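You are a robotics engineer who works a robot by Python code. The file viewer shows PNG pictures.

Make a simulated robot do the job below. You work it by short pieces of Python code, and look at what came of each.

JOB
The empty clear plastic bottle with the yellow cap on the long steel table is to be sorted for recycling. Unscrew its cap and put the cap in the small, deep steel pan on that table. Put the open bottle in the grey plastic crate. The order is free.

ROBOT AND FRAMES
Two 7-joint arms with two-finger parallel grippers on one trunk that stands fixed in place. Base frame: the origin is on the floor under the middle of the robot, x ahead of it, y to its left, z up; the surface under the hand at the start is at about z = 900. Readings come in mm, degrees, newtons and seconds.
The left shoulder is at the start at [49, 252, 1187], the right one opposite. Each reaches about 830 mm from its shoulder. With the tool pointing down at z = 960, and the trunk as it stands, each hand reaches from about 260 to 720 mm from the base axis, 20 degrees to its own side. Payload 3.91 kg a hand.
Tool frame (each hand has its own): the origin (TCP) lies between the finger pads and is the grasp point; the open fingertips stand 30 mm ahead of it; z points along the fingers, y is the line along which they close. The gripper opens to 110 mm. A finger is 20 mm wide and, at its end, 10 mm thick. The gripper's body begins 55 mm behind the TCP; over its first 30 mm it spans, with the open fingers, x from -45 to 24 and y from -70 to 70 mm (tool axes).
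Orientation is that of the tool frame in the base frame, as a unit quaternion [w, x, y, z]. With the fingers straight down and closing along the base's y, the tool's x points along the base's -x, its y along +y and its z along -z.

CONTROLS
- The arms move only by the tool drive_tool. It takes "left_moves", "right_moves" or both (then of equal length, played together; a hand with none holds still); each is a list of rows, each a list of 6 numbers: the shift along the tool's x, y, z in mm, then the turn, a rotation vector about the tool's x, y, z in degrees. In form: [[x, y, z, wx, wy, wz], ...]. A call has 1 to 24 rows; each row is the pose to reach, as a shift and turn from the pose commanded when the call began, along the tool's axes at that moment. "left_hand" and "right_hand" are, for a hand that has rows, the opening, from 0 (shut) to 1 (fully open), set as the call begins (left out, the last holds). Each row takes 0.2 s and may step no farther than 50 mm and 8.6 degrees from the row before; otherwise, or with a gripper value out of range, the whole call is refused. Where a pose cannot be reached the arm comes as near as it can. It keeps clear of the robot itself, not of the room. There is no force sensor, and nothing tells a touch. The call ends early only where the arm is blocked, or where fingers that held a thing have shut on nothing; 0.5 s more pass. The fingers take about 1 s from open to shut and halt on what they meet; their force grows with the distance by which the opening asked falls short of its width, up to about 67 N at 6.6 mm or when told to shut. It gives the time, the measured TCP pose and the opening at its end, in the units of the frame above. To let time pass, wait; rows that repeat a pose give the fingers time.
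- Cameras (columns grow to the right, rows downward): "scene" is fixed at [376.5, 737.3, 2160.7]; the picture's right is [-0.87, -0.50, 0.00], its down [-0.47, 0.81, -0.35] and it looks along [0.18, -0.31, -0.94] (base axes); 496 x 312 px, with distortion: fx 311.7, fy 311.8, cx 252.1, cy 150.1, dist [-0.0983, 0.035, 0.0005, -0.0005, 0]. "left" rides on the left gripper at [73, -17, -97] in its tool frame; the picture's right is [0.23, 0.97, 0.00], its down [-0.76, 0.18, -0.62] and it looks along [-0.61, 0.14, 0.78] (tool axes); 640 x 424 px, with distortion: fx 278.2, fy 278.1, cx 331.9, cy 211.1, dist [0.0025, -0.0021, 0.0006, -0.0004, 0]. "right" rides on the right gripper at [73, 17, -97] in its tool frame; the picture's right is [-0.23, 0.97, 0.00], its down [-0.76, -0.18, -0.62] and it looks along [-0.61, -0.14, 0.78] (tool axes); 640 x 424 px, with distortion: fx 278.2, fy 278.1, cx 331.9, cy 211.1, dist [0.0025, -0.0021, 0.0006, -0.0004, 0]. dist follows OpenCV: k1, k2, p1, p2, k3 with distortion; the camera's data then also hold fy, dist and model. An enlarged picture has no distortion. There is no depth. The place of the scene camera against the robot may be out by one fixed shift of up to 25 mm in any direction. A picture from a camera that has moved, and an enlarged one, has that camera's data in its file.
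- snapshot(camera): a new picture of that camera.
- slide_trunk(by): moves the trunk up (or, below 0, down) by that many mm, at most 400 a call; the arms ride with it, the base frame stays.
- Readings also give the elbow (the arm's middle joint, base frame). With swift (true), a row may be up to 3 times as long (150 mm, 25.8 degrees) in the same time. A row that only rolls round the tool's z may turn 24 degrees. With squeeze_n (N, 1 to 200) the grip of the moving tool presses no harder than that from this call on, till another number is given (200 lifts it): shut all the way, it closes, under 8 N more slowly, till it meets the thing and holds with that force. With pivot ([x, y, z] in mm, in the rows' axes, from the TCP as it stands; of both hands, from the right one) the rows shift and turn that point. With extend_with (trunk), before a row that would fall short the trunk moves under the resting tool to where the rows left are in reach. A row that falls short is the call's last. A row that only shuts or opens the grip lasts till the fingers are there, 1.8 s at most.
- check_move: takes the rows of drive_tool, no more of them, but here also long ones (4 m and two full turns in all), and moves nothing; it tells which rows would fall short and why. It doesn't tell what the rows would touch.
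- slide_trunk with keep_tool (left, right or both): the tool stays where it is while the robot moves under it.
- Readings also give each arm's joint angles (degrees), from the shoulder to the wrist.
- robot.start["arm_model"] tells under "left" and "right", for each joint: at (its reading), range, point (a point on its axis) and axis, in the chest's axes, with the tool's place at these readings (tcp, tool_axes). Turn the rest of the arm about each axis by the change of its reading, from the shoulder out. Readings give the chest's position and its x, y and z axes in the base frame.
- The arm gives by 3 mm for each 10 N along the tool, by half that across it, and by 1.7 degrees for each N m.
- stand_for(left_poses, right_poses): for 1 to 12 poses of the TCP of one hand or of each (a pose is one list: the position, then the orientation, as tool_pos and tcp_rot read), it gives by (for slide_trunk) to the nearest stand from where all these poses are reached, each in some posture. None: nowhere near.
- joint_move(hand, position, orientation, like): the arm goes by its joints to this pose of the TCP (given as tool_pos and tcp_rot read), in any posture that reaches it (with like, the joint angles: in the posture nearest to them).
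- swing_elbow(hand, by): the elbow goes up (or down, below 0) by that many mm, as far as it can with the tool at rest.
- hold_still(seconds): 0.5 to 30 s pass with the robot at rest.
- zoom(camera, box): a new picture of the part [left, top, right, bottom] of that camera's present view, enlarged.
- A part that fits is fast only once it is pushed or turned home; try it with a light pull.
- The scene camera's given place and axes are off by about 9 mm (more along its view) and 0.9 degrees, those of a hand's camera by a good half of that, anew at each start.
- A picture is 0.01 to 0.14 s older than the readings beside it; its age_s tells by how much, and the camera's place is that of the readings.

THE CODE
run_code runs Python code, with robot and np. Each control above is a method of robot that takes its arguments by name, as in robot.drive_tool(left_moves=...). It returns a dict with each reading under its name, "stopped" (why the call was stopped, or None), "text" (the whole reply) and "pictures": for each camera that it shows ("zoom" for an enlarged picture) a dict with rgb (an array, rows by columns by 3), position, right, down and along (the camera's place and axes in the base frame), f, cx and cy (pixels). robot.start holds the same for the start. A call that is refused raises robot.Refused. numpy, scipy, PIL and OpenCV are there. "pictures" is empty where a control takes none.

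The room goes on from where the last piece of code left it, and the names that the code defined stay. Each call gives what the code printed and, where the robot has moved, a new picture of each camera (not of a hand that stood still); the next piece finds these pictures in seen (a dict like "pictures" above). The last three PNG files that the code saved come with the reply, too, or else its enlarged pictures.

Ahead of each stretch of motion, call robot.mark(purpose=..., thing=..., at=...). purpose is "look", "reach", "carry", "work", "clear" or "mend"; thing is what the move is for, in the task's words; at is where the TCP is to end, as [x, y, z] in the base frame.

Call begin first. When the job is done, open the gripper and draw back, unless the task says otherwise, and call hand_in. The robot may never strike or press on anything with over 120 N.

Request:
begin()

```text
The code runs in /workdir/runs/start0.
time_s: 0.0
left_tool_pos: [284.6, 325.6, 1350.0]
left_tcp_rot: [-0.001, 0.0, 1.0, 0.0]
left_width: 110.0
left_joint angles: [18.0, 125.7, 49.8, 106.8, -38.0, 112.9, -134.2]
left_elbow: [82.2, 507.2, 1396.9]
right_tool_pos: [365.6, -4.7, 1343.5]
right_tcp_rot: [0.001, 0.0, 1.0, 0.0]
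right_width: 109.7
right_joint angles: [146.7, 8.3, -72.3, 79.6, -56.1, 115.2, -95.3]
right_elbow: [315.2, -271.0, 1390.0]
trunk travel left (down, up): [-446.0, 69.0]
chest position: [30.7, -0.3, 1195.3]
chest axes: [[0.9318, 0.0, -0.3629], [0.0, 1.0, 0.0], [0.3629, 0.0, 0.9318]]
at 0 s; pictures: scene, right, left
```

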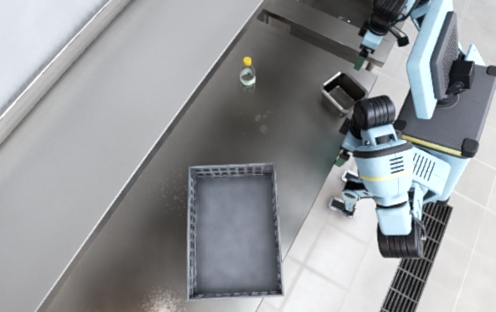

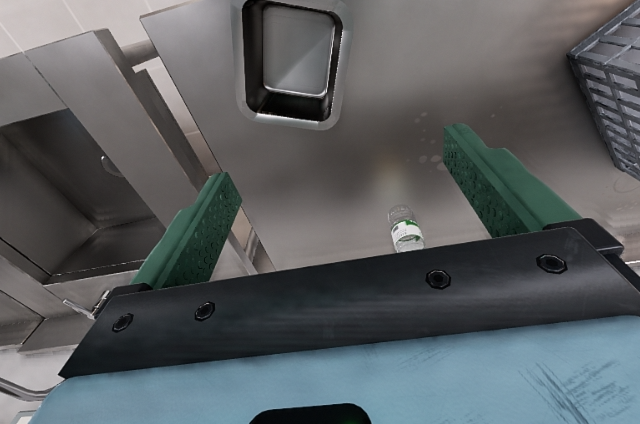

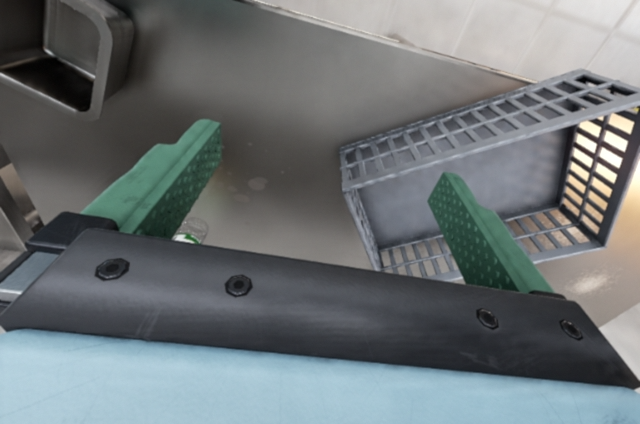

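```python
s=robot.start
print(s.keys())
for k,v in s.items():
    if k not in('pictures','text'): print(k,v)
for c,p in s['pictures'].items():
    print(c,{k:v for k,v in p.items() if k!='rgb'})
z1=robot.zoom(camera='scene',box=[215,45,285,100])
z2=robot.zoom(camera='scene',box=[305,60,385,125])
z3=robot.zoom(camera='right',box=[360,185,460,265])
print({k:v for k,v in z1['pictures']['zoom'].items() if k!='rgb'}, z1['pictures']['zoom']['rgb'].shape)
```

```text
dict_keys(['stopped', 'text', 'time_s', 'left_tool_pos', 'left_tcp_rot', 'left_width', 'left_joint angles', 'left_elbow', 'right_tool_pos', 'right_tcp_rot', 'right_width', 'right_joint angles', 'right_elbow', 'trunk travel left (down, up)', 'chest position', 'chest axes', 'pictures', 'arm_model'])
stopped None
time_s 0.0
left_tool_pos [284.6, 325.6, 1350.0]
left_tcp_rot [-0.001, 0.0, 1.0, 0.0]
left_width 110.0
left_joint angles [18.0, 125.7, 49.8, 106.8, -38.0, 112.9, -134.2]
left_elbow [82.2, 507.2, 1396.9]
right_tool_pos [365.6, -4.7, 1343.5]
right_tcp_rot [0.001, 0.0, 1.0, 0.0]
right_width 109.7
right_joint angles [146.7, 8.3, -72.3, 79.6, -56.1, 115.2, -95.3]
right_elbow [315.2, -271.0, 1390.0]
trunk travel left (down, up) [-446.0, 69.0]
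chest position [30.7, -0.3, 1195.3]
chest axes [[0.9318, 0.0, -0.3629], [0.0, 1.0, 0.0], [0.3629, 0.0, 0.9318]]
arm_model {'left': {'at': [18.0, 125.69, 49.81, 106.8, -38.01, 112.91, -134.15], 'range': [[-66.0, 170.0], [-23.0, 147.0], [-147.0, 147.0], [2.0, 144.0], [-164.0, 164.0], [-115.0, 115.0], [-172.0, 172.0]], 'point': [[20.0, 182.0, 0.0], [20.0, 252.0, 0.0], [2.0, 333.1, 55.4], [-27.3, 508.9, 208.3], [16.0, 463.4, 289.6], [111.3, 325.2, 414.0], [131.3, 325.2, 362.8]], 'axis': [[0.0, -1.0, 0.0], [0.9511, 0.0, 0.309], [0.1803, -0.8122, -0.5549], [0.8885, 0.3765, -0.2625], [-0.4561, 0.6614, -0.5954], [0.6689, 0.6961, 0.2608], [-0.3631, -0.0003, 0.9318]], 'slides': [False, False, False, False, False, False, False], 'tcp': [180.3, 325.3, 237.0], 'tool_axes': [[-0.9318, 0.0006, -0.3631], [0.0005, 1.0, 0.0005], [0.3631, 0.0003, -0.9318]]}, 'right': {'at': [146.72, 8.28, -72.33, 79.58, -56.11, 115.16, -95.28], 'range': [[-66.0, 170.0], [-23.0, 147.0], [-147.0, 147.0], [2.0, 144.0], [-164.0, 164.0], [-115.0, 115.0], [-172.0, 172.0]], 'point': [[20.0, -182.0, 0.0], [20.0, -252.0, 0.0], [74.2, -266.4, 82.6], [195.4, -271.7, 283.8], [204.8, -192.4, 348.5], [188.7, -4.2, 437.6], [208.7, -4.2, 386.4]], 'axis': [[0.0, -1.0, 0.0], [0.836, 0.0, -0.5488], [0.543, -0.1441, 0.8273], [-0.8205, -0.3003, 0.4863], [-0.0772, 0.9013, 0.4263], [-0.9277, 0.0918, -0.362], [0.3635, 0.0, -0.9316]], 'slides': [False, False, False, False, False, False, False], 'tcp': [257.7, -4.2, 260.6], 'tool_axes': [[-0.9316, -0.0002, -0.3635], [-0.0002, 1.0, -0.0001], [0.3635, 0.0, -0.9316]]}}
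scene {'position': array([ 376.5,  737.3, 2160.7]), 'right': array([-0.8658, -0.5003,  0.    ]), 'down': array([-0.4681,  0.81  , -0.3531]), 'along': array([ 0.1767, -0.3058, -0.9356]), 'f': 311.7, 'cx': 252.1, 'cy': 150.1, 'fy': 311.8, 'dist': array([-0.0983,  0.035 ,  0.0005, -0.0005,  0.    ]), 'model': 'radial', 'age_s': 0.091}
right {'position': array([ 289.9,   11.5, 1441.5]), 'right': array([ 0.2272,  0.9739, -0.0012]), 'down': array([ 0.7607, -0.1766,  0.6247]), 'along': array([ 0.6081, -0.1428, -0.7809]), 'f': 278.2, 'cx': 331.9, 'cy': 211.1, 'fy': 278.1, 'dist': array([ 0.0025, -0.0021,  0.0006, -0.0004,  0.    ]), 'model': 'radial', 'age_s': 0.04}
left {'position': array([ 212.5,  306.8, 1448. ]), 'right': array([-0.2258,  0.9742, -0.    ]), 'down': array([0.7628, 0.1767, 0.622 ]), 'along': array([ 0.6059,  0.1404, -0.783 ]), 'f': 278.2, 'cx': 331.9, 'cy': 211.1, 'fy': 278.1, 'dist': array([ 0.0025, -0.0021,  0.0006, -0.0004,  0.    ]), 'model': 'radial', 'age_s': 0.022}
{'position': array([ 376.5,  737.3, 2160.7]), 'right': array([-0.8658, -0.5003,  0.    ]), 'down': array([-0.4681,  0.81  , -0.3531]), 'along': array([ 0.1767, -0.3058, -0.9356]), 'f': 1727.4, 'cx': 259.7, 'cy': 589.6, 'age_s': 0.091} (312, 496, 3)
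at 0 s; pictures: 002_zoom.png, 003_zoom.png, 004_zoom.png
```

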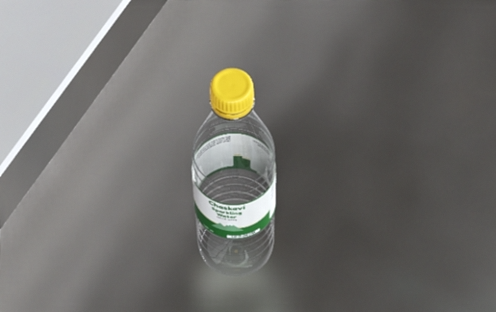

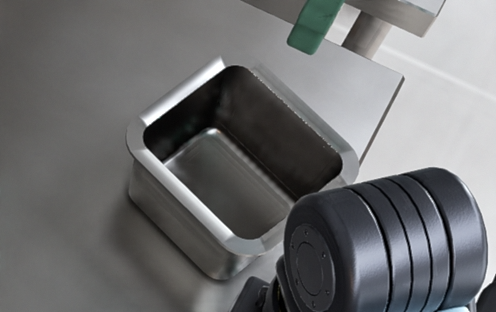

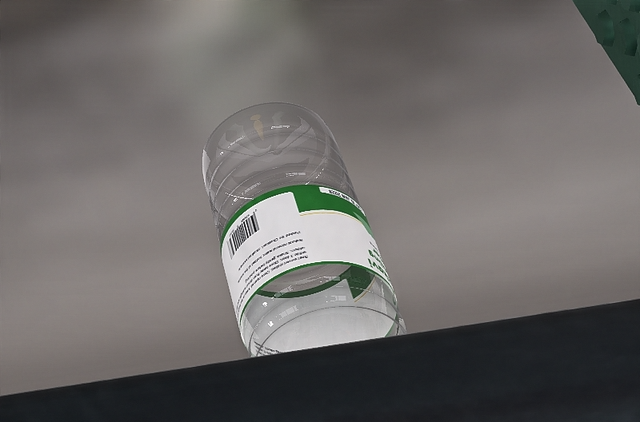

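```python
import cv2
from PIL import Image
from scipy.spatial.transform import Rotation as R
np.set_printoptions(precision=1,suppress=True)
def ray(p,u,v):
    f=p['f'];fy=p.get('fy',f)
    if 'dist' in p:
        K=np.array([[f,0,p['cx']],[0,fy,p['cy']],[0,0,1.]])
        x,y=cv2.undistortPoints(np.array([[[u,v]]],float),K,np.array(p['dist'],float))[0,0]
    else: x,y=(u-p['cx'])/f,(v-p['cy'])/fy
    d=np.array(p['right'])*x+np.array(p['down'])*y+np.array(p['along'])
    return np.array(p['position'],float),d/np.linalg.norm(d)
def onz(p,u,v,z):
    o,d=ray(p,u,v);return o+d*(z-o[2])/d[2]
def tri(*rs):
    A=np.zeros((3,3));b=np.zeros(3)
    for o,d in rs:
        M=np.eye(3)-np.outer(d,d);A+=M;b+=M@o
    x=np.linalg.solve(A,b)
    return x,[round(np.linalg.norm(np.cross(x-o,d)),1) for o,d in rs]
def proj(p,X):
    X=np.atleast_2d(np.array(X,float))-np.array(p['position'])
    c=np.stack([X@np.array(p['right']),X@np.array(p['down']),X@np.array(p['along'])],1)
    f=p['f'];fy=p.get('fy',f)
    K=np.array([[f,0,p['cx']],[0,fy,p['cy']],[0,0,1.]])
    return cv2.projectPoints(c,np.zeros(3),np.zeros(3),K,np.array(p.get('dist',np.zeros(5)),float))[0][:,0]
P=s['pictures']
Z1,Z2,Z3=[z['pictures']['zoom'] for z in(z1,z2,z3)]
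print('base',onz(Z1,236,238,900),onz(Z3,268,150,900))
print(tri(ray(Z1,236,238),ray(Z3,268,150)))
for z in (1080,1100,1120):print(onz(Z1,231.5,84,z))
za=robot.zoom(camera='scene',box=[228,52,268,92])['pictures']['zoom']
zb=robot.zoom(camera='scene',box=[170,150,300,310])['pictures']['zoom']
zc=robot.zoom(camera='left',box=[160,200,230,250])['pictures']['zoom']
```

```text
base [790.8  60.3 900. ] [757.4  77.7 900. ]
(array([779.2,  70.7, 895.1]), [np.float64(15.9), np.float64(15.9)])
[ 802.2   43.  1080. ]
[ 794.3   55.8 1100. ]
[ 786.5   68.7 1120. ]
at 0 s; pictures: 005_zoom.png, 006_zoom.png, 007_zoom.png
```

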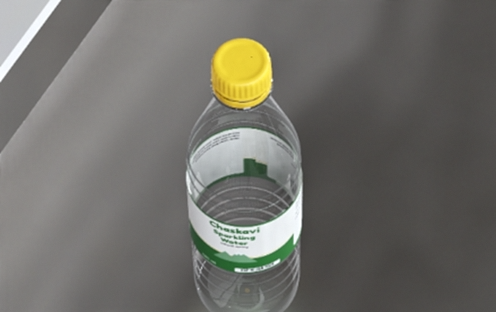

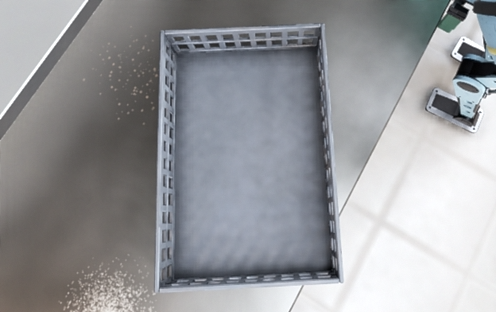

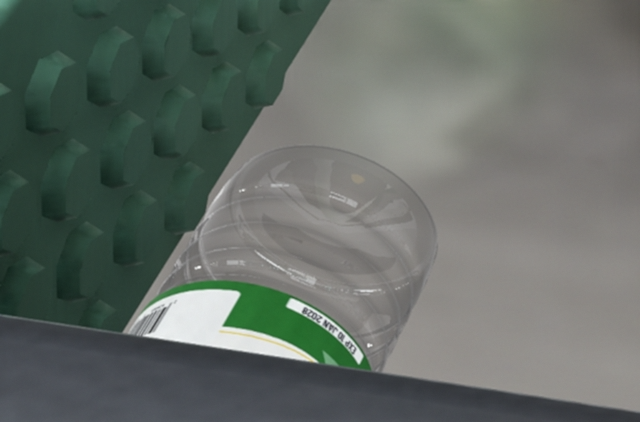

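```python
print(Z3['f'],zc['f'],za['f'],zb['f'])
print('left base',onz(zc,322,222,905),'near edge',onz(zc,345,148,903))
print('right base',onz(Z3,268,155,905),'near edge',onz(Z3,255,104,903))
print(tri(ray(zc,322,222),ray(Z3,268,155)))
# azimuth of silhouette edges
def az(p,u,v):
    o,d=ray(p,u,v);return np.degrees(np.arctan2(d[1],d[0]))
for uv in [(203,170),(222,250),(241,325),(340,152),(365,213),(390,278)]: print('R',uv,az(Z3,*uv))
for uv in [(434,265),(386,365),(205,215),(135,320)]: print('L',uv,az(zc,*uv))
for uv in [(187,175),(190,235),(302,175),(301,235),(211,65),(271,65)]: print('S',uv,az(za,*uv))
# crate rim corners
for a,b in [((161,31),(343,187)),((324,24),(340,146)),((342,282),(583,69))]:
    print('crate?',tri(ray(zb,*a),ray(P['left'],*b)))
zd=robot.zoom(camera='left',box=[330,50,640,290])['pictures']['zoom']
ze=robot.zoom(camera='right',box=[200,0,400,140])['pictures']['zoom']
zf=robot.zoom(camera='left',box=[0,0,200,135])['pictures']['zoom']
```

```text
1468.2 2349.2 2377.0 589.5
left base [762.   69.1 905. ] near edge [731.4  77.1 903. ]
right base [756.1  76.8 905. ] near edge [725.9  73.6 903. ]
(array([745.7,  75.5, 919.2]), [np.float64(1.4), np.float64(1.4)])
R (203, 170) 4.2071161646627235
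R (222, 250) 4.184413787638561
R (241, 325) 4.2238788897553325
R (340, 152) 11.78628504752562
R (365, 213) 11.927278798743979
R (390, 278) 11.987826288568012
L (434, 265) -20.07480302582731
L (386, 365) -20.000777833943502
L (205, 215) -26.169061181005308
L (135, 320) -26.230209338862874
S (187, 175) -56.15570459867207
S (190, 235) -56.12351591419048
S (302, 175) -60.91447414751439
S (301, 235) -60.910986248971334
S (211, 65) -57.34237037018912
S (271, 65) -59.654181119510966
crate? (array([929.6, 479.7, 407.9]), [np.float64(60.1), np.float64(60.1)])
crate? (array([473.9, 359.7, 934. ]), [np.float64(32.2), np.float64(32.2)])
crate? (array([219.4, 772. , 896.9]), [np.float64(1.3), np.float64(1.3)])
at 0 s; pictures: 008_zoom.png, 009_zoom.png, 010_zoom.png
```

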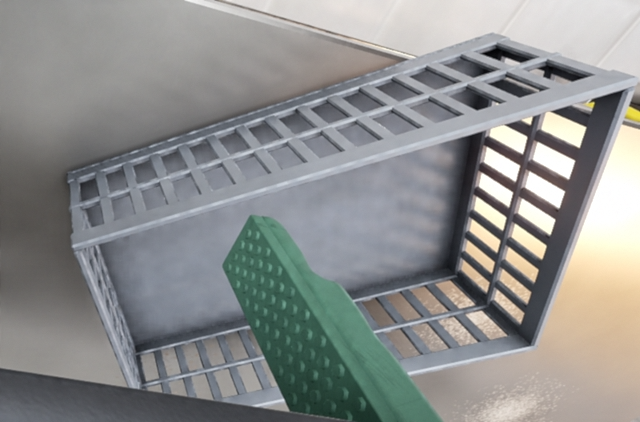

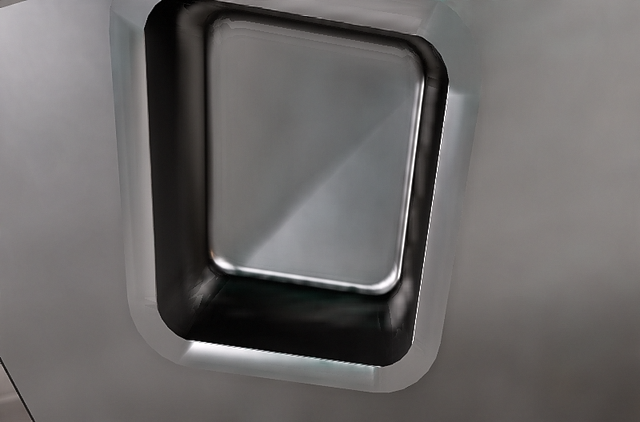

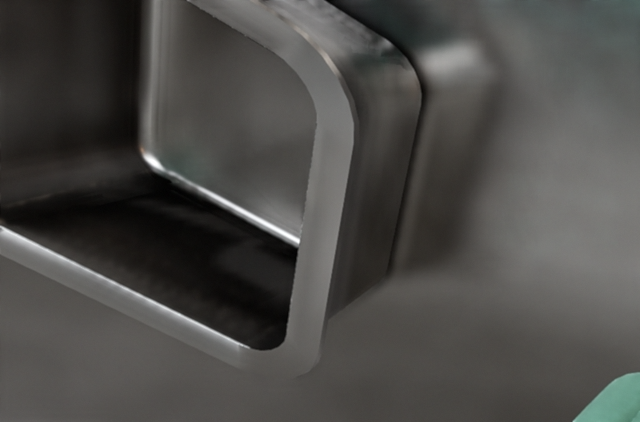

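```python
from scipy.optimize import least_squares
for a,b in [((324,24),(73,243)),((342,282),(636,77)),((155,292),(533,347))]:
    print('crate rim',tri(ray(zb,*a),ray(zd,*b)))
for zt in (900,910):
  for bot,top in [((68,175),(72,238)),((496,35),(636,77))]:
    B=onz(zd,*bot,zt);o,d=ray(zd,*top);t=np.linalg.norm((B-o)[:2])/np.linalg.norm(d[:2]);print(zt,B,o+d*t)
print('right cam crate corner bottom/top',tri(ray(P['right'],568,54),ray(zd,68,175)))
for z in (1040,1060):
  print([onz(zb,*a,z) for a in [(161,31),(324,24),(342,282),(155,292)]])
  print([onz(zd,*a,z) for a in [(73,243),(636,77),(533,347)]])
print('pan inner far-left corner',tri(ray(ze,404,358),ray(zf,277,346)))
print('pan outer far-left corner',tri(ray(ze,422,381),ray(zf,310,372)))
print('pan floor far-right',tri(ray(ze,216,266),ray(zf,148,160)))
for z in (1000,1010):
  print([onz(ze,*a,z) for a in [(404,358),(166,328),(155,5),(441,52)]])
print([onz(ze,*a,905) for a in [(216,266),(393,286),(420,55),(215,20)]])
zg=robot.zoom(camera='right',box=[540,0,640,200])['pictures']['zoom']
zh=robot.zoom(camera='scene',box=[300,0,496,140])['pictures']['zoom']
zi=robot.zoom(camera='scene',box=[300,90,496,270])['pictures']['zoom']
```

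```text
crate rim (array([ 482.1,  379.9, 1038.9]), [np.float64(9.7), np.float64(9.7)])
crate rim (array([ 228.6,  768.9, 1050.8]), [np.float64(11.1), np.float64(11.1)])
crate rim (array([ 498.7,  944.3, 1045.3]), [np.float64(9.6), np.float64(9.6)])
900 [467.9 382.4 900. ] [ 467.6  383.4 1040. ]
900 [218.9 770.4 900. ] [ 217.7  770.4 1052. ]
910 [463.3 381.  910. ] [ 463.   382.  1047.5]
910 [218.8 761.9 910. ] [ 217.6  761.9 1059.2]
right cam crate corner bottom/top (array([464.7, 381.4, 906.5]), [np.float64(0.2), np.float64(0.2)])
[array([ 762.9,  548. , 1040. ]), array([ 488.8,  372.6, 1040. ]), array([ 238.3,  767.9, 1040. ]), array([ 508.3,  941.7, 1040. ])]
[array([ 473.2,  385.8, 1040. ]), array([ 217.9,  784.4, 1040. ]), array([ 493.2,  955.7, 1040. ])]
[array([ 756. ,  551.4, 1060. ]), array([ 486.8,  379.1, 1060. ]), array([ 240.8,  767.3, 1060. ]), array([ 505.9,  938.1, 1060. ])]
[array([ 460.4,  381.9, 1060. ]), array([ 217.6,  761. , 1060. ]), array([ 479.4,  923.9, 1060. ])]
pan inner far-left corner (array([ 442.7,  -31.3, 1010.2]), [np.float64(0.9), np.float64(0.9)])
pan outer far-left corner (array([ 459.5,  -25.9, 1000.8]), [np.float64(1.8), np.float64(1.8)])
pan floor far-right (array([ 395.4, -133.8,  924.9]), [np.float64(0.9), np.float64(0.9)])
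[array([ 447.2,  -32.1, 1000. ]), array([ 403.7, -149.3, 1000. ]), array([ 277.3,  -98.8, 1000. ]), array([ 320.5,   15. , 1000. ])]
[array([ 443.6,  -31.2, 1010. ]), array([ 401.1, -145.6, 1010. ]), array([ 277.5,  -96.3, 1010. ]), array([ 319.8,   15. , 1010. ])]
[array([ 400.4, -139.2,  905. ]), array([436. , -37.6, 905. ]), array([325.9,   4.8, 905. ]), array([287.3, -95. , 905. ])]
at 0 s; pictures: 011_zoom.png, 012_zoom.png, 013_zoom.png
```

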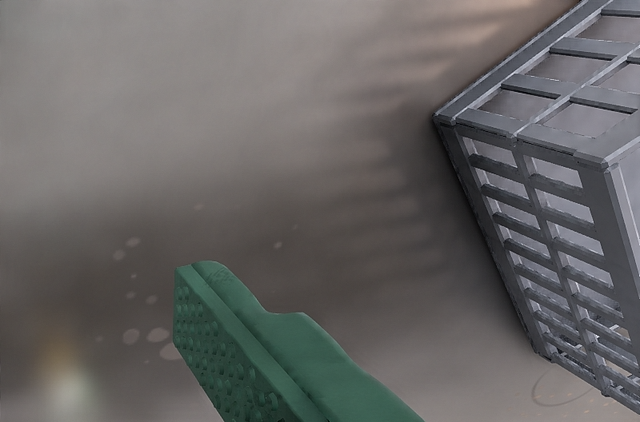

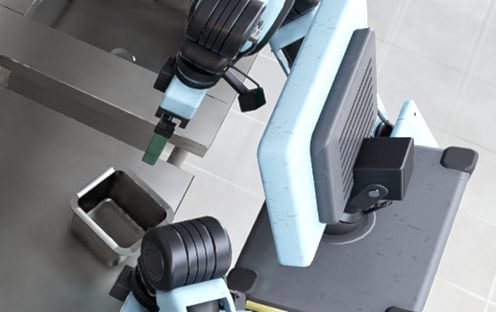

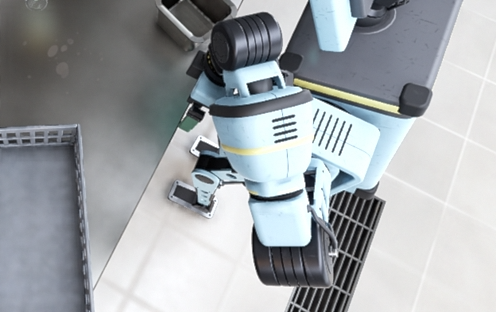

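```python
def zat(p,u,v,D):
    o,d=ray(p,u,v);return o[2]+d[2]*D/np.linalg.norm(d[:2])
print('right cam: label bottom',zat(Z3,278,187,466-31.5),'label top',zat(Z3,305,265,466-31.5),'base',zat(Z3,255,104,466-28))
for D in (760,775,790):
    print(D,'label bot',zat(za,245,274,D-31.5),'label top',zat(za,245,227,D-31.5),'cap top',zat(za,241.5,60,D),'cap bot',zat(za,242,101,D-15.3),'base',zat(Z1,236,274,D-28))
def Rq(q): return R.from_quat([q[1],q[2],q[3],q[0]])
def qR(r): q=r.as_quat(); return [q[3],q[0],q[1],q[2]]
def side(a,t):
    a,t=np.radians([a,t]);z=np.array([np.cos(a)*np.cos(t),np.sin(a)*np.cos(t),-np.sin(t)]);y=np.array([-np.sin(a),np.cos(a),0])
    return R.from_matrix(np.stack([np.cross(y,z),y,z],1))
def down(roll): return side(0,90)*R.from_rotvec([0,0,roll],degrees=True)
cmd={h:(np.array(s[h+'_tool_pos']),Rq(s[h+'_tcp_rot'])) for h in('left','right')}
def rows(h,poses,start=None):
    p0,r0=start or cmd[h];out=[];prev=np.zeros(3)
    for p,r in poses:
        w=(r0.inv()*r).as_rotvec(degrees=True);n=np.linalg.norm(w)
        if n>1e-6:
            w2=w-360*w/n
            if np.linalg.norm(w2-prev)<np.linalg.norm(w-prev): w=w2
        prev=w
        out.append([float(x) for x in np.r_[r0.inv().apply(np.array(p)-p0),w]])
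    return out
B=np.array([751.5,76.5,1005.])
Rg=side(-35,25);zg_=Rg.apply([0,0,1])
G=B-8*zg_
pre=G-120*zg_
Rh=side(-55,25);H=np.array([520,60,1060])-8*Rh.apply([0,0,1])
Rc=side(60,25);C=np.array([520,700,1012])
r=robot.check_move(left_moves=rows('left',[(pre,Rg),(G,Rg),(G+[0,0,30],Rg),(H,Rh),([560,300,1210],side(0,25)),(C+[0,0,200],Rc),(C,Rc)]))
print(r)
r=robot.check_move(right_moves=rows('right',[([400,-30,1340],down(120)),([500,40,1280],down(230)),([520,60,1160],down(230))]))
print(r)
```

```text
right cam: label bottom 967.8423770577883 label top 1016.1539072538258 base 905.8949666979299
760 label bot 1001.4974030210699 label top 1048.7322493073161 cap top 1152.300312164936 cap bot 1139.08702178464 base 944.4955978062528
775 label bot 977.6291271738719 label top 1025.8365509402738 cap top 1132.3976867471388 cap bot 1118.5093466493768 base 919.5733764498234
790 label bot 953.7608513266734 label top 1002.9408525732317 cap top 1112.4950613293413 cap bot 1097.9316715141138 base 894.6511550933942
{'stopped': None, 'text': 'left hand would fall short: row 2, 3, 4 (row 2: joint 1, 2 at its end (1 is at the shoulder); short by 56.0 mm and 0.0 degrees; another posture of the arm reaches the last pose; with extend_with the robot looks for a place from which the rows are in reach)', 'left hand would fall short': 'row 2, 3, 4 (row 2: joint 1, 2 at its end (1 is at the shoulder); short by 56.0 mm and 0.0 degrees; another posture of the arm reaches the last pose; with extend_with the robot looks for a place from which the rows are in reach)', 'pictures': {}}
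{'stopped': None, 'text': 'every row is in reach', 'every row is in reach': '', 'pictures': {}}
at 0 s; pictures: scene
```

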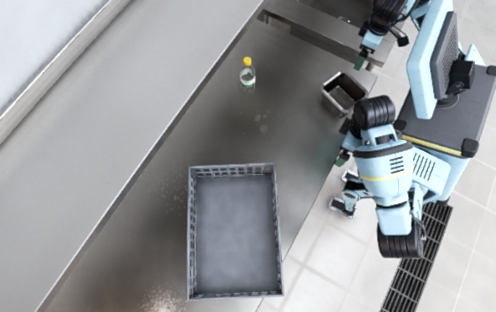

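```python
AM=s['arm_model']
chest=[np.array(s['chest position']),np.array(s['chest axes']).T]
def fk(h,q,ch=None):
    cp,cR=ch or chest
    m=AM[h];Rm=np.eye(3);t=np.zeros(3);pts=[]
    for i in range(7):
        a=np.array(m['axis'][i]);a=a/np.linalg.norm(a);p=np.array(m['point'][i])
        pts.append(cp+cR@(Rm@p+t))
        Ri=R.from_rotvec(a*np.radians(q[i]-m['at'][i])).as_matrix()
        t=t+Rm@(p-Ri@p);Rm=Rm@Ri
    return cp+cR@(Rm@np.array(m['tcp'])+t),R.from_matrix(cR@Rm@np.array(m['tool_axes']).T),np.array(pts)
def ik(h,p,r,q0,w=0.02,ch=None,ez=None):
    rg=np.array(AM[h]['range']);q0=np.clip(q0,rg[:,0]+.1,rg[:,1]-.1)
    def f(q):
        a,b,pts=fk(h,q,ch)
        e=np.r_[a-p,5*(b.inv()*r).as_rotvec(degrees=True),w*(q-q0)]
        return e if ez is None else np.r_[e,0.1*(pts[3][2]-ez)]
    o=least_squares(f,q0,bounds=(rg[:,0],rg[:,1]),max_nfev=60)
    return o.x,np.linalg.norm(o.fun[:6])
qL=np.array(s['left_joint angles']);qRr=np.array(s['right_joint angles'])
print(fk('left',qL)[0],fk('left',qL)[2])
rng=np.random.default_rng(0)
rg=np.array(AM['left']['range'])
for nm,(p,r) in dict(pre=(pre,Rg),G=(G,Rg),H=(H,Rh),C=(C,Rc)).items():
    print(nm)
    sol=[]
    for i in range(14):
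        q,e=ik('left',p,r,qL if i==0 else rng.uniform(rg[:,0],rg[:,1]))
        if e<1: print(i,q,'elbow',fk('left',q)[2][3])
print(robot.stand_for(left_poses=[list(G)+qR(Rg)]))
```

```text
[ 284.7  324.9 1350.7] [[  49.3  181.7 1188. ]
 [  49.3  251.7 1188. ]
 [  52.7  332.8 1246.2]
 [  80.9  508.6 1399.3]
 [ 150.7  463.1 1459.4]
 [ 284.7  324.9 1540.7]
 [ 284.7  324.9 1485.7]]
pre
0 [ -66.   135.6   78.    97.2 -135.6   22.2 -128.4] elbow [ 307.7  463.4 1194. ]
1 [ 115.7   44.1 -104.4   97.2   43.1  -21.3   54.3] elbow [ 308.4  462.3 1200.5]
4 [-41.7 147.   41.1  97.2 -12.7 -13.8 131. ] elbow [ 317.7  416.4 1299.6]
5 [  59.8  -11.2    9.2   97.2 -156.    81.7  146. ] elbow [276.5 191.7 950.5]
6 [ -61.4  136.5   71.4   97.2 -139.7   19.7 -120.7] elbow [ 309.5  460.  1211.9]
7 [  79.3   38.3  -52.6   97.2 -129.1   44.3 -163.6] elbow [ 292.9  439.3 1057.3]
8 [ 117.1   43.8 -106.4   97.2 -138.2   20.5 -123.4] elbow [ 308.9  461.3 1205.9]
9 [ -54.6  138.7   61.7   97.2 -149.6   16.3 -105.3] elbow [ 312.2  451.5 1239.3]
10 [ 59.1  -3.4   1.6  97.2  29.5 -77.9 -26.4] elbow [276.7 232.7 944. ]
11 [ 85.3  41.3 -61.8  97.2  51.6 -39.6  21.9] elbow [ 296.   451.5 1083.8]
12 [ 123.5   42.  -115.5   97.2   33.7  -17.2   69.8] elbow [ 311.4  454.3 1231.3]
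13 [-41.7 147.   41.1  97.2 -12.7 -13.8 131.1] elbow [ 317.7  416.4 1299.7]
G
1 [ 77.   13.6 -39.6  66.4  48.3 -42.   -7.6] elbow [ 333.4  311.1 1022.5]
4 [ 73.6   8.6 -29.3  66.4  43.5 -46.6 -14.1] elbow [ 327.3  287.  1006.1]
5 [ 69.1  -6.8  -2.8  66.4  29.  -57.  -31.9] elbow [314.2 210.5 988.6]
6 [ 118.4   19.5 -123.9   66.4   16.2   -4.7   96.3] elbow [ 370.8  339.6 1211.1]
8 [  88.8   22.1  -66.3   66.4 -122.2   29.7 -172. ] elbow [ 348.4  351.4 1077.4]
12 [ 121.6   17.2 -131.1   66.4  -27.3   -5.1  146. ] elbow [ 372.2  328.7 1226.5]
H
0 [ -66.   131.    78.6  119.9 -134.7   22.  -133.8] elbow [ 289.7  483.7 1193.5]
1 [-50.8 134.9  60.1 119.9  21.6 -15.3  77.4] elbow [ 295.   469.1 1251.6]
2 [  47.9  -23.     7.1  119.9 -150.7  103.6  138.4] elbow [213.8 125.1 926.2]
3 [-50.2 135.2  59.3 119.9  19.9 -15.1  79.5] elbow [ 295.2  468.1 1254.2]
4 [  51.5   14.1  -18.3  119.9 -129.4   77.3  168.7] elbow [237.3 323.4 921.3]
5 [ 146.7   32.9 -143.2  119.9  -37.   -18.5  148.3] elbow [ 298.9  417.4 1336.1]
6 [ -55.   133.4   65.3  119.9 -149.1   16.8 -114. ] elbow [ 293.6  474.8 1234.7]
7 [ 90.1  48.2 -72.9 119.9  56.4 -35.4  24.1] elbow [ 279.2  480.8 1108.6]
9 [105.8  49.6 -91.6 119.9  51.  -26.4  36.9] elbow [ 286.5  485.8 1164.3]
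10 [ 51.9  15.3 -19.2 119.9  51.1 -76.3 -10.3] elbow [238.5 329.9 924. ]
11 [ 88.1  47.8 -70.5 119.9  56.8 -36.6  22.7] elbow [ 278.   479.2 1101. ]
12 [ 126.    46.3 -116.   119.9 -151.2   16.4 -111.4] elbow [ 293.9  473.5 1238.8]
13 [ 62.6  33.4 -37.5 119.9  56.8 -58.4   3.7] elbow [257.1 419.8 987.6]
C
0 [ -34.1  107.7   28.    89.6 -153.9   60.9  -70.5] elbow [ 158.8  564.4 1231.5]
2 [  45.6   31.1   22.6   89.6  164.    68.2 -147.8] elbow [189.3 433.5 945.2]
3 [ 130.1   77.4 -129.6   89.6 -157.2   63.8  -77.7] elbow [ 145.7  571.4 1200.7]
4 [-30.1 147.  -20.8  89.6  35.2 -37.6 158.1] elbow [ 280.3  441.9 1336.8]
5 [ 94.3  -5.6  86.5  89.6 145.7  34.9 136.3] elbow [ 369.4  249.  1092.3]
6 [ 128.9   77.6 -128.1   89.6   22.7  -64.   102. ] elbow [ 145.2  571.6 1199.1]
8 [100.   -5.6  93.2  89.6 -32.3 -31.5 -53. ] elbow [ 376.7  249.  1121.2]
9 [-26.9 138.8 -13.4  89.6  35.5 -42.9 146.5] elbow [ 252.1  476.1 1330.1]
11 [ 118.7   78.9 -115.4   89.6   21.4  -65.    99.2] elbow [ 141.1  573.  1186.9]
12 [ 64.1   6.8  49.9  89.6 -30.9 -55.   -1.4] elbow [286.3 313.9 960.9]
13 [ -24.6  127.8   -3.1   89.6 -146.3   49.7  -47.2] elbow [ 215.7  515.5 1307.8]
{'stopped': None, 'text': 'by: -200.0', 'by': -200.0, 'pictures': {}}
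at 0 s; pictures: scene
```

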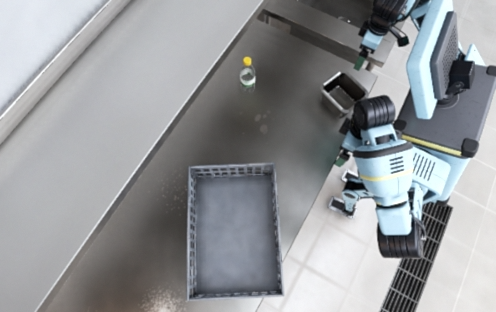

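```python
T=30
Rg=side(-15,T);zg_=Rg.apply([0,0,1]);G=B-10*zg_;pre=G-170*zg_
Rh=side(-35,T);HB=np.array([560,50,1045.]);H=HB-10*Rh.apply([0,0,1])
for like in ([125,45,-115,100,-150,35,-110],[125,45,-115,100,30,-35,70]):
    q,e=ik('left',pre,Rg,np.array(like,float));print('pre',pre,q,e,fk('left',q)[2][3])
    for u in np.linspace(0,1,11):
        a,b,pts=fk('left',qL+(q-qL)*u);print('  ',a,b.apply([0,0,100]),'elb',pts[3],'wr',pts[5])
    for nm,(p,r) in dict(G=(G,Rg),H=(H,Rh),M=([560,350,1200],side(0,T)),Cup=([540,680,1200],side(50,T)),C=([540,680,1015],side(50,T))).items():
        q,e=ik('left',np.array(p),r,q);pts=fk('left',q)[2];print(nm,q,round(e,1),'elb',pts[3],'wr',pts[5])
```

```text
pre [ 600.9  116.8 1095. ] [ 127.3   38.2 -109.2  113.1 -144.2   54.9  -94.9] 0.004320287310646007 [ 320.2  435.3 1255.5]
   [ 284.7  324.9 1350.7] [   0.    0. -100.] elb [  80.9  508.6 1399.3] wr [ 284.7  324.9 1540.7]
   [ 311.4  394.6 1321.8] [ 14.3  -7.  -98.7] elb [  52.   540.7 1355.6] wr [ 284.3  407.9 1509.3]
   [ 338.9  451.2 1277. ] [ 25.5 -11.2 -96.1] elb [  40.5  564.9 1304. ] wr [ 290.6  472.5 1459.4]
   [ 373.6  483.2 1221.7] [ 33.7 -13.5 -93.2] elb [  48.   579.8 1251.3] wr [ 309.7  508.9 1398.8]
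   [ 417.8  484.4 1166.4] [ 39.9 -14.6 -90.5] elb [  73.5  584.5 1204.6] wr [ 342.   512.1 1338.4]
   [ 468.6  454.8 1121.5] [ 45.7 -14.7 -87.7] elb [ 113.5  579.1 1170.1] wr [ 381.8  482.6 1288.2]
   [ 519.   399.7 1093.5] [ 52.4 -13.9 -84. ] elb [ 162.4  564.1 1152.4] wr [ 419.4  426.1 1253.1]
   [ 560.9  327.7 1082.7] [ 60.6 -13.3 -78.5] elb [ 213.6  540.6 1153.5] wr [ 445.8  353.  1231.7]
   [ 588.6  249.2 1084.3] [ 69.6 -14.  -70.4] elb [ 260.5  510.1 1173. ] wr [ 456.4  275.9 1218.1]
   [ 600.7  175.3 1090.7] [ 77.9 -17.1 -60.3] elb [ 297.5  474.5 1208.4] wr [ 452.7  207.7 1205.3]
   [ 600.9  116.8 1095. ] [ 83.7 -22.4 -50. ] elb [ 320.2  435.3 1255.5] wr [ 442.   159.4 1190. ]
G [ 114.3   18.2 -111.1   70.7 -143.    34.4 -102.4] 0.0 elb [ 374.3  329.1 1194.6] wr [ 584.2  121.3 1105. ]
H [ 120.8   37.8 -109.   117.2 -151.    42.2 -101. ] 0.0 elb [ 327.3  433.4 1224.5] wr [ 418.1  149.3 1145. ]
M [ 139.    71.1 -102.3  119.4 -123.8   59.9 -121.2] 0.0 elb [ 172.1  557.1 1245.3] wr [ 395.5  350.  1295. ]
Cup [ 139.3   79.  -104.9   88.4 -136.9   71.3 -117.7] 0.0 elb [ 134.4  572.7 1224.5] wr [ 434.3  553.9 1295. ]
C [ 121.    79.6 -114.9   89.9 -152.    56.4  -91. ] 0.0 elb [ 136.9  574.1 1190.2] wr [ 434.3  554.  1110. ]
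pre [ 600.9  116.8 1095. ] [ 127.3   38.2 -109.2  113.1   35.8  -54.9   85.1] 0.004323317859914745 [ 320.2  435.3 1255.5]
   [ 284.7  324.9 1350.7] [   0.    0. -100.] elb [  80.9  508.6 1399.3] wr [ 284.7  324.9 1540.7]
   [ 304.5  328.5 1338. ] [ 10.6 -41.8 -90.2] elb [  52.   540.7 1355.6] wr [ 284.3  407.9 1509.4]
   [ 334.7  331.  1340.6] [ 23.2 -74.5 -62.6] elb [  40.5  564.9 1304. ] wr [ 290.6  472.5 1459.4]
   [ 374.6  337.  1350.4] [ 34.2 -90.5 -25.5] elb [  48.   579.8 1251.3] wr [ 309.7  508.9 1398.8]
   [ 424.3  341.7 1355. ] [ 43.3 -89.7   8.7] elb [  73.5  584.5 1204.6] wr [ 342.   512.1 1338.4]
   [ 482.3  331.9 1345.7] [ 52.9 -79.3  30.2] elb [ 113.5  579.1 1170.1] wr [ 381.8  482.6 1288.2]
   [ 540.8  295.8 1319.3] [ 63.9 -68.6  34.8] elb [ 162.4  564.1 1152.4] wr [ 419.4  426.1 1253.1]
   [ 587.   233.9 1276.7] [ 74.2 -62.7  23.6] elb [ 213.6  540.6 1153.5] wr [ 445.9  352.9 1231.8]
   [ 610.3  164.5 1219.4] [ 81.  -58.7   0.7] elb [ 260.6  510.1 1173. ] wr [ 456.4  275.8 1218.1]
   [ 611.2  116.9 1153.3] [ 83.4 -47.8 -27.4] elb [ 297.5  474.5 1208.4] wr [ 452.7  207.7 1205.4]
   [ 600.9  116.8 1095. ] [ 83.7 -22.4 -50. ] elb [ 320.2  435.3 1255.5] wr [ 442.   159.3 1190. ]
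G [ 114.3   18.2 -111.1   70.7   37.   -34.4   77.6] 0.0 elb [ 374.3  329.  1194.6] wr [ 584.2  121.2 1105. ]
H [ 120.8   37.8 -109.   117.2   29.   -42.2   79.1] 0.0 elb [ 327.4  433.3 1224.5] wr [ 418.1  149.2 1145. ]
M [ 139.    71.1 -102.3  119.4   56.2  -59.9   58.8] 0.0 elb [ 172.2  557.1 1245.4] wr [ 395.5  349.9 1295. ]
Cup [ 139.3   78.9 -104.9   88.4   43.1  -71.3   62.3] 0.0 elb [ 134.4  572.7 1224.6] wr [ 434.3  553.9 1295. ]
C [ 121.    79.6 -114.9   89.9   28.   -56.4   89. ] 0.0 elb [ 137.   574.1 1190.2] wr [ 434.3  553.9 1110. ]
at 0 s; pictures: none, as the robot has not moved
```

```python
robot.mark(purpose='reach',thing='clear plastic bottle',at=[float(x) for x in G])
r=robot.joint_move(hand='left',position=[float(x) for x in pre],orientation=[float(x) for x in qR(Rg)],like=[130,37,-113,113,33,-54,89])
print(r['text'])
cmd['left']=(pre.copy(),Rg)
```

```text
time_s: 5.7
left_tool_pos: [600.1, 117.4, 1095.8]
left_tcp_rot: [0.496, 0.114, 0.859, -0.065]
left_width: 110.0
left_joint angles: [126.1, 38.5, -107.8, 113.0, 35.9, -55.4, 84.0]
left_elbow: [318.7, 436.6, 1251.2]
right_tool_pos: [365.8, -4.7, 1343.4]
right_tcp_rot: [0.001, 0.0, 1.0, 0.0]
right_width: 109.7
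right_joint angles: [146.5, 8.3, -72.4, 79.7, -56.2, 115.1, -95.3]
right_elbow: [315.2, -271.0, 1390.0]
trunk travel left (down, up): [-446.0, 69.0]
chest position: [30.9, -0.4, 1194.8]
chest axes: [[0.9325, 0.0, -0.361], [0.0, 1.0, 0.0], [0.361, 0.0, 0.9325]]
at 6 s; pictures: scene, left
```

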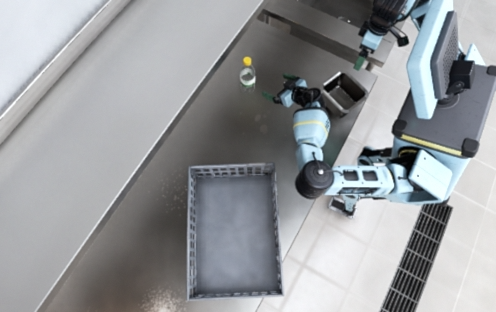

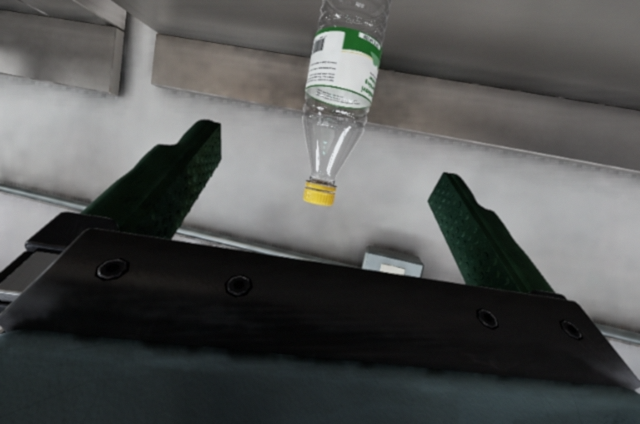

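```python
rL=r
y1=robot.zoom(camera='left',box=[270,160,370,225])['pictures']['zoom']
y2=robot.zoom(camera='left',box=[220,0,470,215])['pictures']['zoom']
y3=robot.zoom(camera='scene',box=[220,45,380,205])['pictures']['zoom']
print(y1['position'],y1['f'],y2['f'])
```

```text
[ 480.5  132.4 1081.1] 1781.2 545.7
at 6 s; pictures: 021_zoom.png, 022_zoom.png, 023_zoom.png
```

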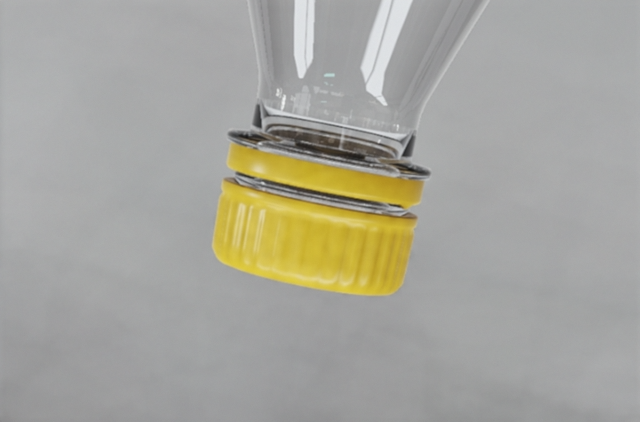

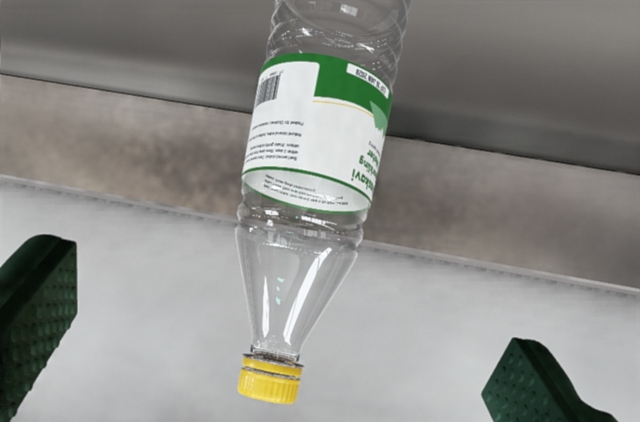

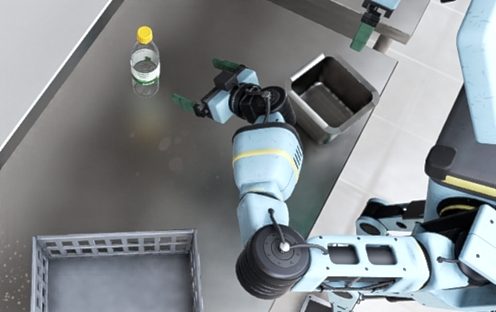

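```python
a1,a2=az(y1,217,215),az(y1,412,250);print('cap az',a1,a2)
b=[az(y2,*uv) for uv in [(260,76),(242,175),(392,100),(371,200)]];print(b)
am=np.mean(b);ha=(b[2]+b[3]-b[0]-b[1])/4
D=31.4/np.sin(np.radians(ha));print(am,ha,D,y1['position'][:2]+D*np.array([np.cos(np.radians(am)),np.sin(np.radians(am))]))
D=np.linalg.norm(B[:2]-y1['position'][:2]);print(D,'cap r',D*np.sin(np.radians((a2-a1)/2)))
print('cap top',zat(y1,305,286,D-14),'cap bot',zat(y1,318,207,D-15),'ring top',zat(y1,322,192,D-15),'ring bot',zat(y1,326,165,D-15))
print('label',zat(y2,325,55,D-31),zat(y2,308,172,D-31),'shoulder',zat(y2,236,232,D),'groove',zat(y2,238,220,D))
```

```text
cap az -13.12226671147113 -6.756641595033838
[np.float64(-16.532494971063954), np.float64(-16.553054141759848), np.float64(-3.489398233570762), np.float64(-3.4712830511838138)]
-10.011557599394592 6.531216957017307 276.0572230029111 [752.4  84.4]
276.7052764224058 cap r 15.363228357656643
cap top 1113.1406786440748 cap bot 1101.180167178455 ring top 1098.904777503866 ring bot 1094.9141198951957
label 963.9929253816528 1010.6968661999847 shoulder 1036.4902570197173 groove 1030.8017249415614
at 6 s; pictures: none, as the robot has not moved
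```

```python
def toolcam(p,pos,rot):
    d=dict(p);ri=rot.inv()
    d['position']=ri.apply(np.array(p['position'])-pos)
    for k in('right','down','along'): d[k]=ri.apply(p[k])
    return d
def pose(r,h): return np.array(r[h+'_tool_pos']),Rq(r[h+'_tcp_rot'])
FZ={}
for h,boxes in dict(left=[[180,105,250,165],[410,160,480,220]],right=[[190,160,260,220],[420,110,490,170]]).items():
    ims=[]
    for i,bx in enumerate(boxes):
        p=toolcam(robot.zoom(camera=h,box=bx)['pictures']['zoom'],*pose(rL,h));FZ[h,i]=p
        im=(255*(p['rgb']/255.)**0.6).astype(np.uint8).copy()
        for uv in proj(p,[[x,y,30] for x in(-10,10) for y in(-55,55)]):
            cv2.drawMarker(im,(int(uv[0]),int(uv[1])),(255,0,0),cv2.MARKER_CROSS,12,1)
        ims.append(im)
    print(h,p['position'])
    Image.fromarray(np.hstack(ims)).save(h+'_f.png')
```

```text
left [ 72.4 -16.6 -96. ]
right [ 75.4  16.1 -98.2]
at 6 s; pictures: left_f.png, right_f.png
```

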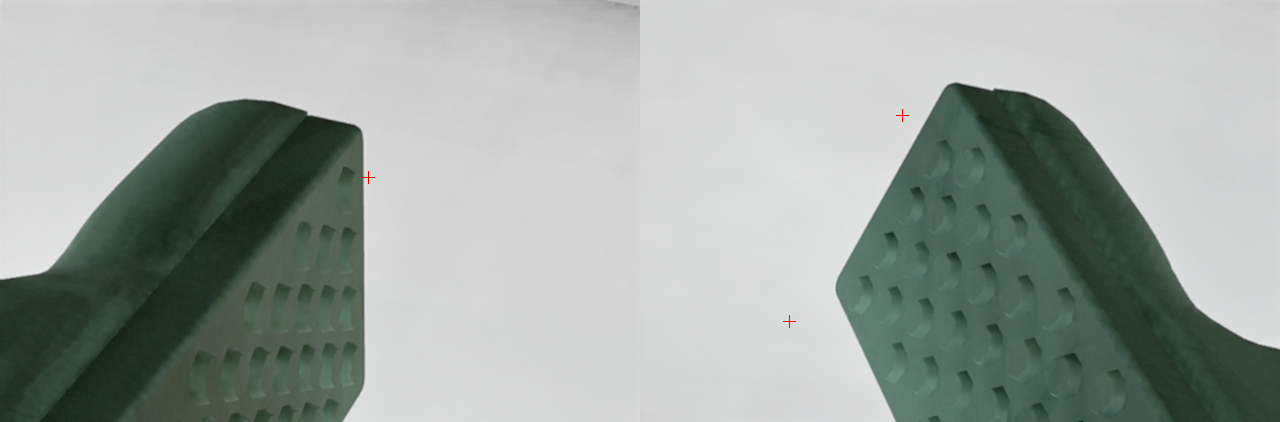

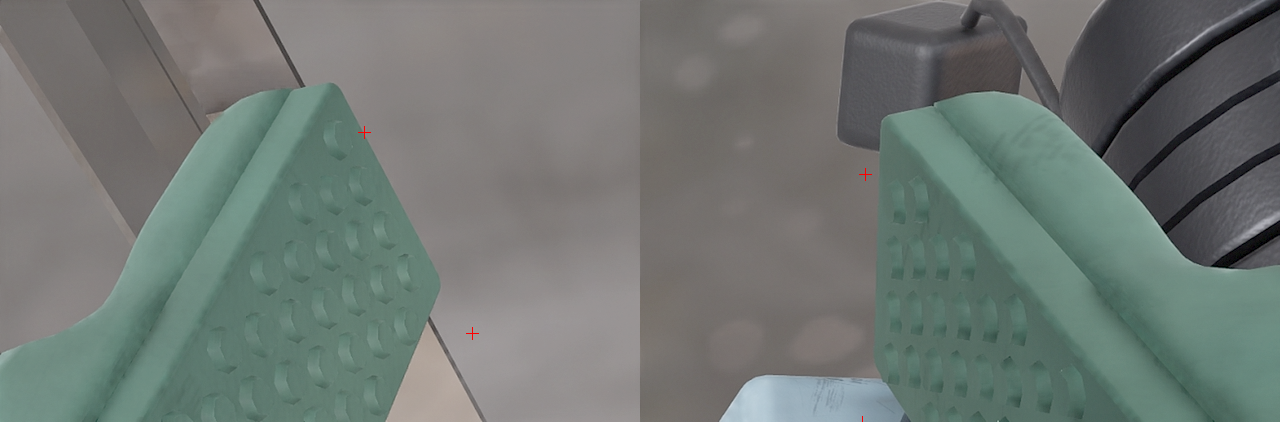

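```python
FP=dict(left=[(0,(362,126),(10,-1)),(0,(364,385),(-10,-1)),(1,(310,82),(10,1)),(1,(194,288),(-10,1))],
        right=[(0,(334,82),(10,-1)),(0,(442,285),(-10,-1)),(1,(241,116),(10,1)),(1,(235,362),(-10,1))])
for h in FP:
    for z in (22,24,26,30):
        pts=np.array([onz(FZ[h,i],*uv,z) for i,uv,_ in FP[h]]);print(h,z,pts[:,:2].round(1).tolist(),'mid',pts.mean(0)[:2],'w',round(pts[2:,1].mean()-pts[:2,1].mean(),1))
y4=robot.zoom(camera='right',box=[360,185,460,265])['pictures']['zoom']
```

```text
left 22 [[17.2, -52.9], [-1.0, -53.0], [17.2, 52.4], [-1.1, 52.4]] mid [ 8.1 -0.3] w 105.3
left 24 [[16.3, -53.5], [-2.3, -53.6], [16.3, 53.6], [-2.3, 53.5]] mid [ 7. -0.] w 107.1
left 26 [[15.4, -54.1], [-3.5, -54.2], [15.3, 54.8], [-3.5, 54.7]] mid [5.9 0.3] w 108.9
left 30 [[13.5, -55.4], [-6.0, -55.5], [13.5, 57.1], [-6.0, 57.0]] mid [3.7 0.8] w 112.5
right 22 [[18.4, -50.8], [0.2, -50.9], [17.8, 53.5], [0.0, 53.4]] mid [9.1 1.3] w 104.3
right 24 [[17.4, -52.0], [-1.1, -52.0], [16.9, 54.1], [-1.2, 54.0]] mid [8. 1.] w 106.1
right 26 [[16.5, -53.1], [-2.3, -53.2], [15.9, 54.7], [-2.5, 54.6]] mid [6.9 0.8] w 107.8
right 30 [[14.6, -55.3], [-4.9, -55.4], [14.0, 56.0], [-5.0, 55.9]] mid [4.7 0.3] w 111.3
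at 6 s; pictures: 028_zoom.png
```

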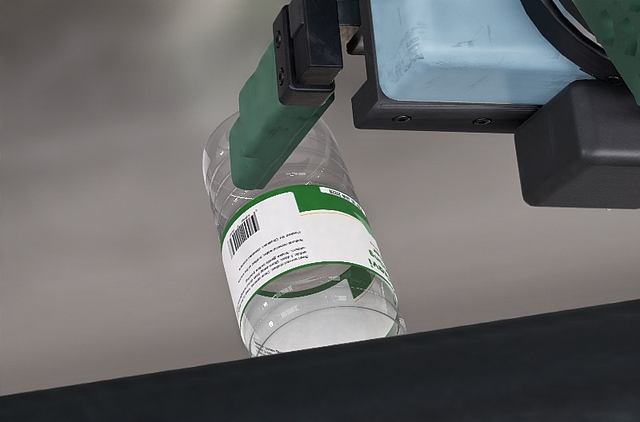

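```python
B=np.array([752.,83.,1003.]);G=B-10*zg_
Rh=side(-35,T);HB=np.array([540,20,1060.]);H=HB-10*Rh.apply([0,0,1])
hov=np.array([540,20,1060+110+30+35.])
q=qRr.copy()
for u in np.linspace(0,1,7)[1:]:
    q,e=ik('right',cmd['right'][0]*(1-u)+hov*u,down(220*u),q);print(q,round(e,1),fk('right',q)[2][3])
print(ik('left',H,Rh,np.array(rL['left_joint angles'])))
p0=cmd['right'][0]
print(robot.check_move(left_moves=rows('left',[(G,Rg),(G+[0,0,40],Rg),(H,Rh)]),right_moves=rows('right',[(p0+(hov-p0)*.35,down(80)),(p0+(hov-p0)*.5,down(120)),(hov,down(220))]))['text'])
```

```text
[148.5   8.4 -80.8  77.  -55.2 110.1 -65.3] 0.0 [ 312.  -272.  1393.8]
[150.2   7.4 -88.9  73.5 -53.7 105.5 -35. ] 0.0 [ 309.  -265.3 1398.1]
[151.3   5.2 -96.9  69.1 -51.5 101.4  -4.6] 0.0 [ 307.4 -253.  1400.3]
[ 151.8    2.1 -104.5   63.6  -48.5   97.9   25.8] 0.0 [ 307.9 -235.6 1399.1]
[ 151.2   -1.9 -111.9   56.8  -45.    95.5   56.3] 0.0 [ 310.8 -213.6 1392.6]
[ 149.2   -6.6 -118.7   48.   -41.3   94.6   86.7] 0.0 [ 316.6 -187.7 1378. ]
(array([ 122.2,   33.7, -107.5,  119.7,   30.1,  -47.8,   82.1]), np.float64(0.0012529311996388101))
every row is in reach
at 6 s; pictures: scene
```

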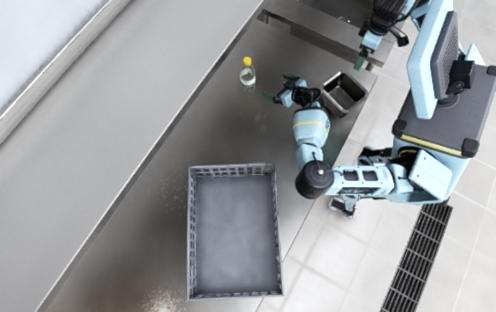

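```python
from scipy.spatial.transform import Slerp
def ease(u): return 0.5*u+0.5*(3*u*u-2*u**3)
def sl(r0,r1,u): return r0*R.from_rotvec((r0.inv()*r1).as_rotvec()*u)
def go(left=None,right=None,**kw):
    a={}
    if left: a['left_moves']=rows('left',left)
    if right: a['right_moves']=rows('right',right)
    r=robot.drive_tool(**a,**kw)
    for h,ps in(('left',left),('right',right)):
        if ps: cmd[h]=(np.array(ps[-1][0],float),ps[-1][1]) if not r['stopped'] else pose(r,h)
    print(r['text']);return r
N=12
Lp=[(pre+(G-pre)*ease(k/N),Rg) for k in range(1,N+1)]
pm=np.array([425,-25,1335.])
Rp=[(p0+(pm-p0)*k/N,down(8.4*k)) for k in range(1,N+1)]
robot.mark(purpose='reach',thing='clear plastic bottle',at=[float(x) for x in G])
r1=go(Lp,Rp,right_hand=0.5)
```

```text
time_s: 8.6
left_tool_pos: [743.7, 84.2, 1007.3]
left_tcp_rot: [0.495, 0.113, 0.859, -0.065]
left_width: 110.0
left_joint angles: [113.6, 18.9, -110.0, 70.6, 37.1, -34.3, 76.1]
left_elbow: [370.9, 332.7, 1190.4]
right_tool_pos: [425.5, -24.9, 1335.9]
right_tcp_rot: [-0.003, 0.772, 0.636, 0.0]
right_width: 54.8
right_joint angles: [157.7, 9.8, -97.3, 71.4, -46.1, 105.1, -14.3]
right_elbow: [279.1, -277.4, 1425.5]
left joints allow a turn about the tool's z of: [290.0, -180.0]
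right joints allow a turn about the tool's z of: [190.0, -160.0]
trunk travel left (down, up): [-446.0, 69.0]
chest position: [30.6, 1.3, 1194.7]
chest axes: [[0.9317, 0.0, -0.3632], [0.0, 1.0, 0.0], [0.3632, 0.0, 0.9317]]
at 9 s; pictures: scene, right, left
```

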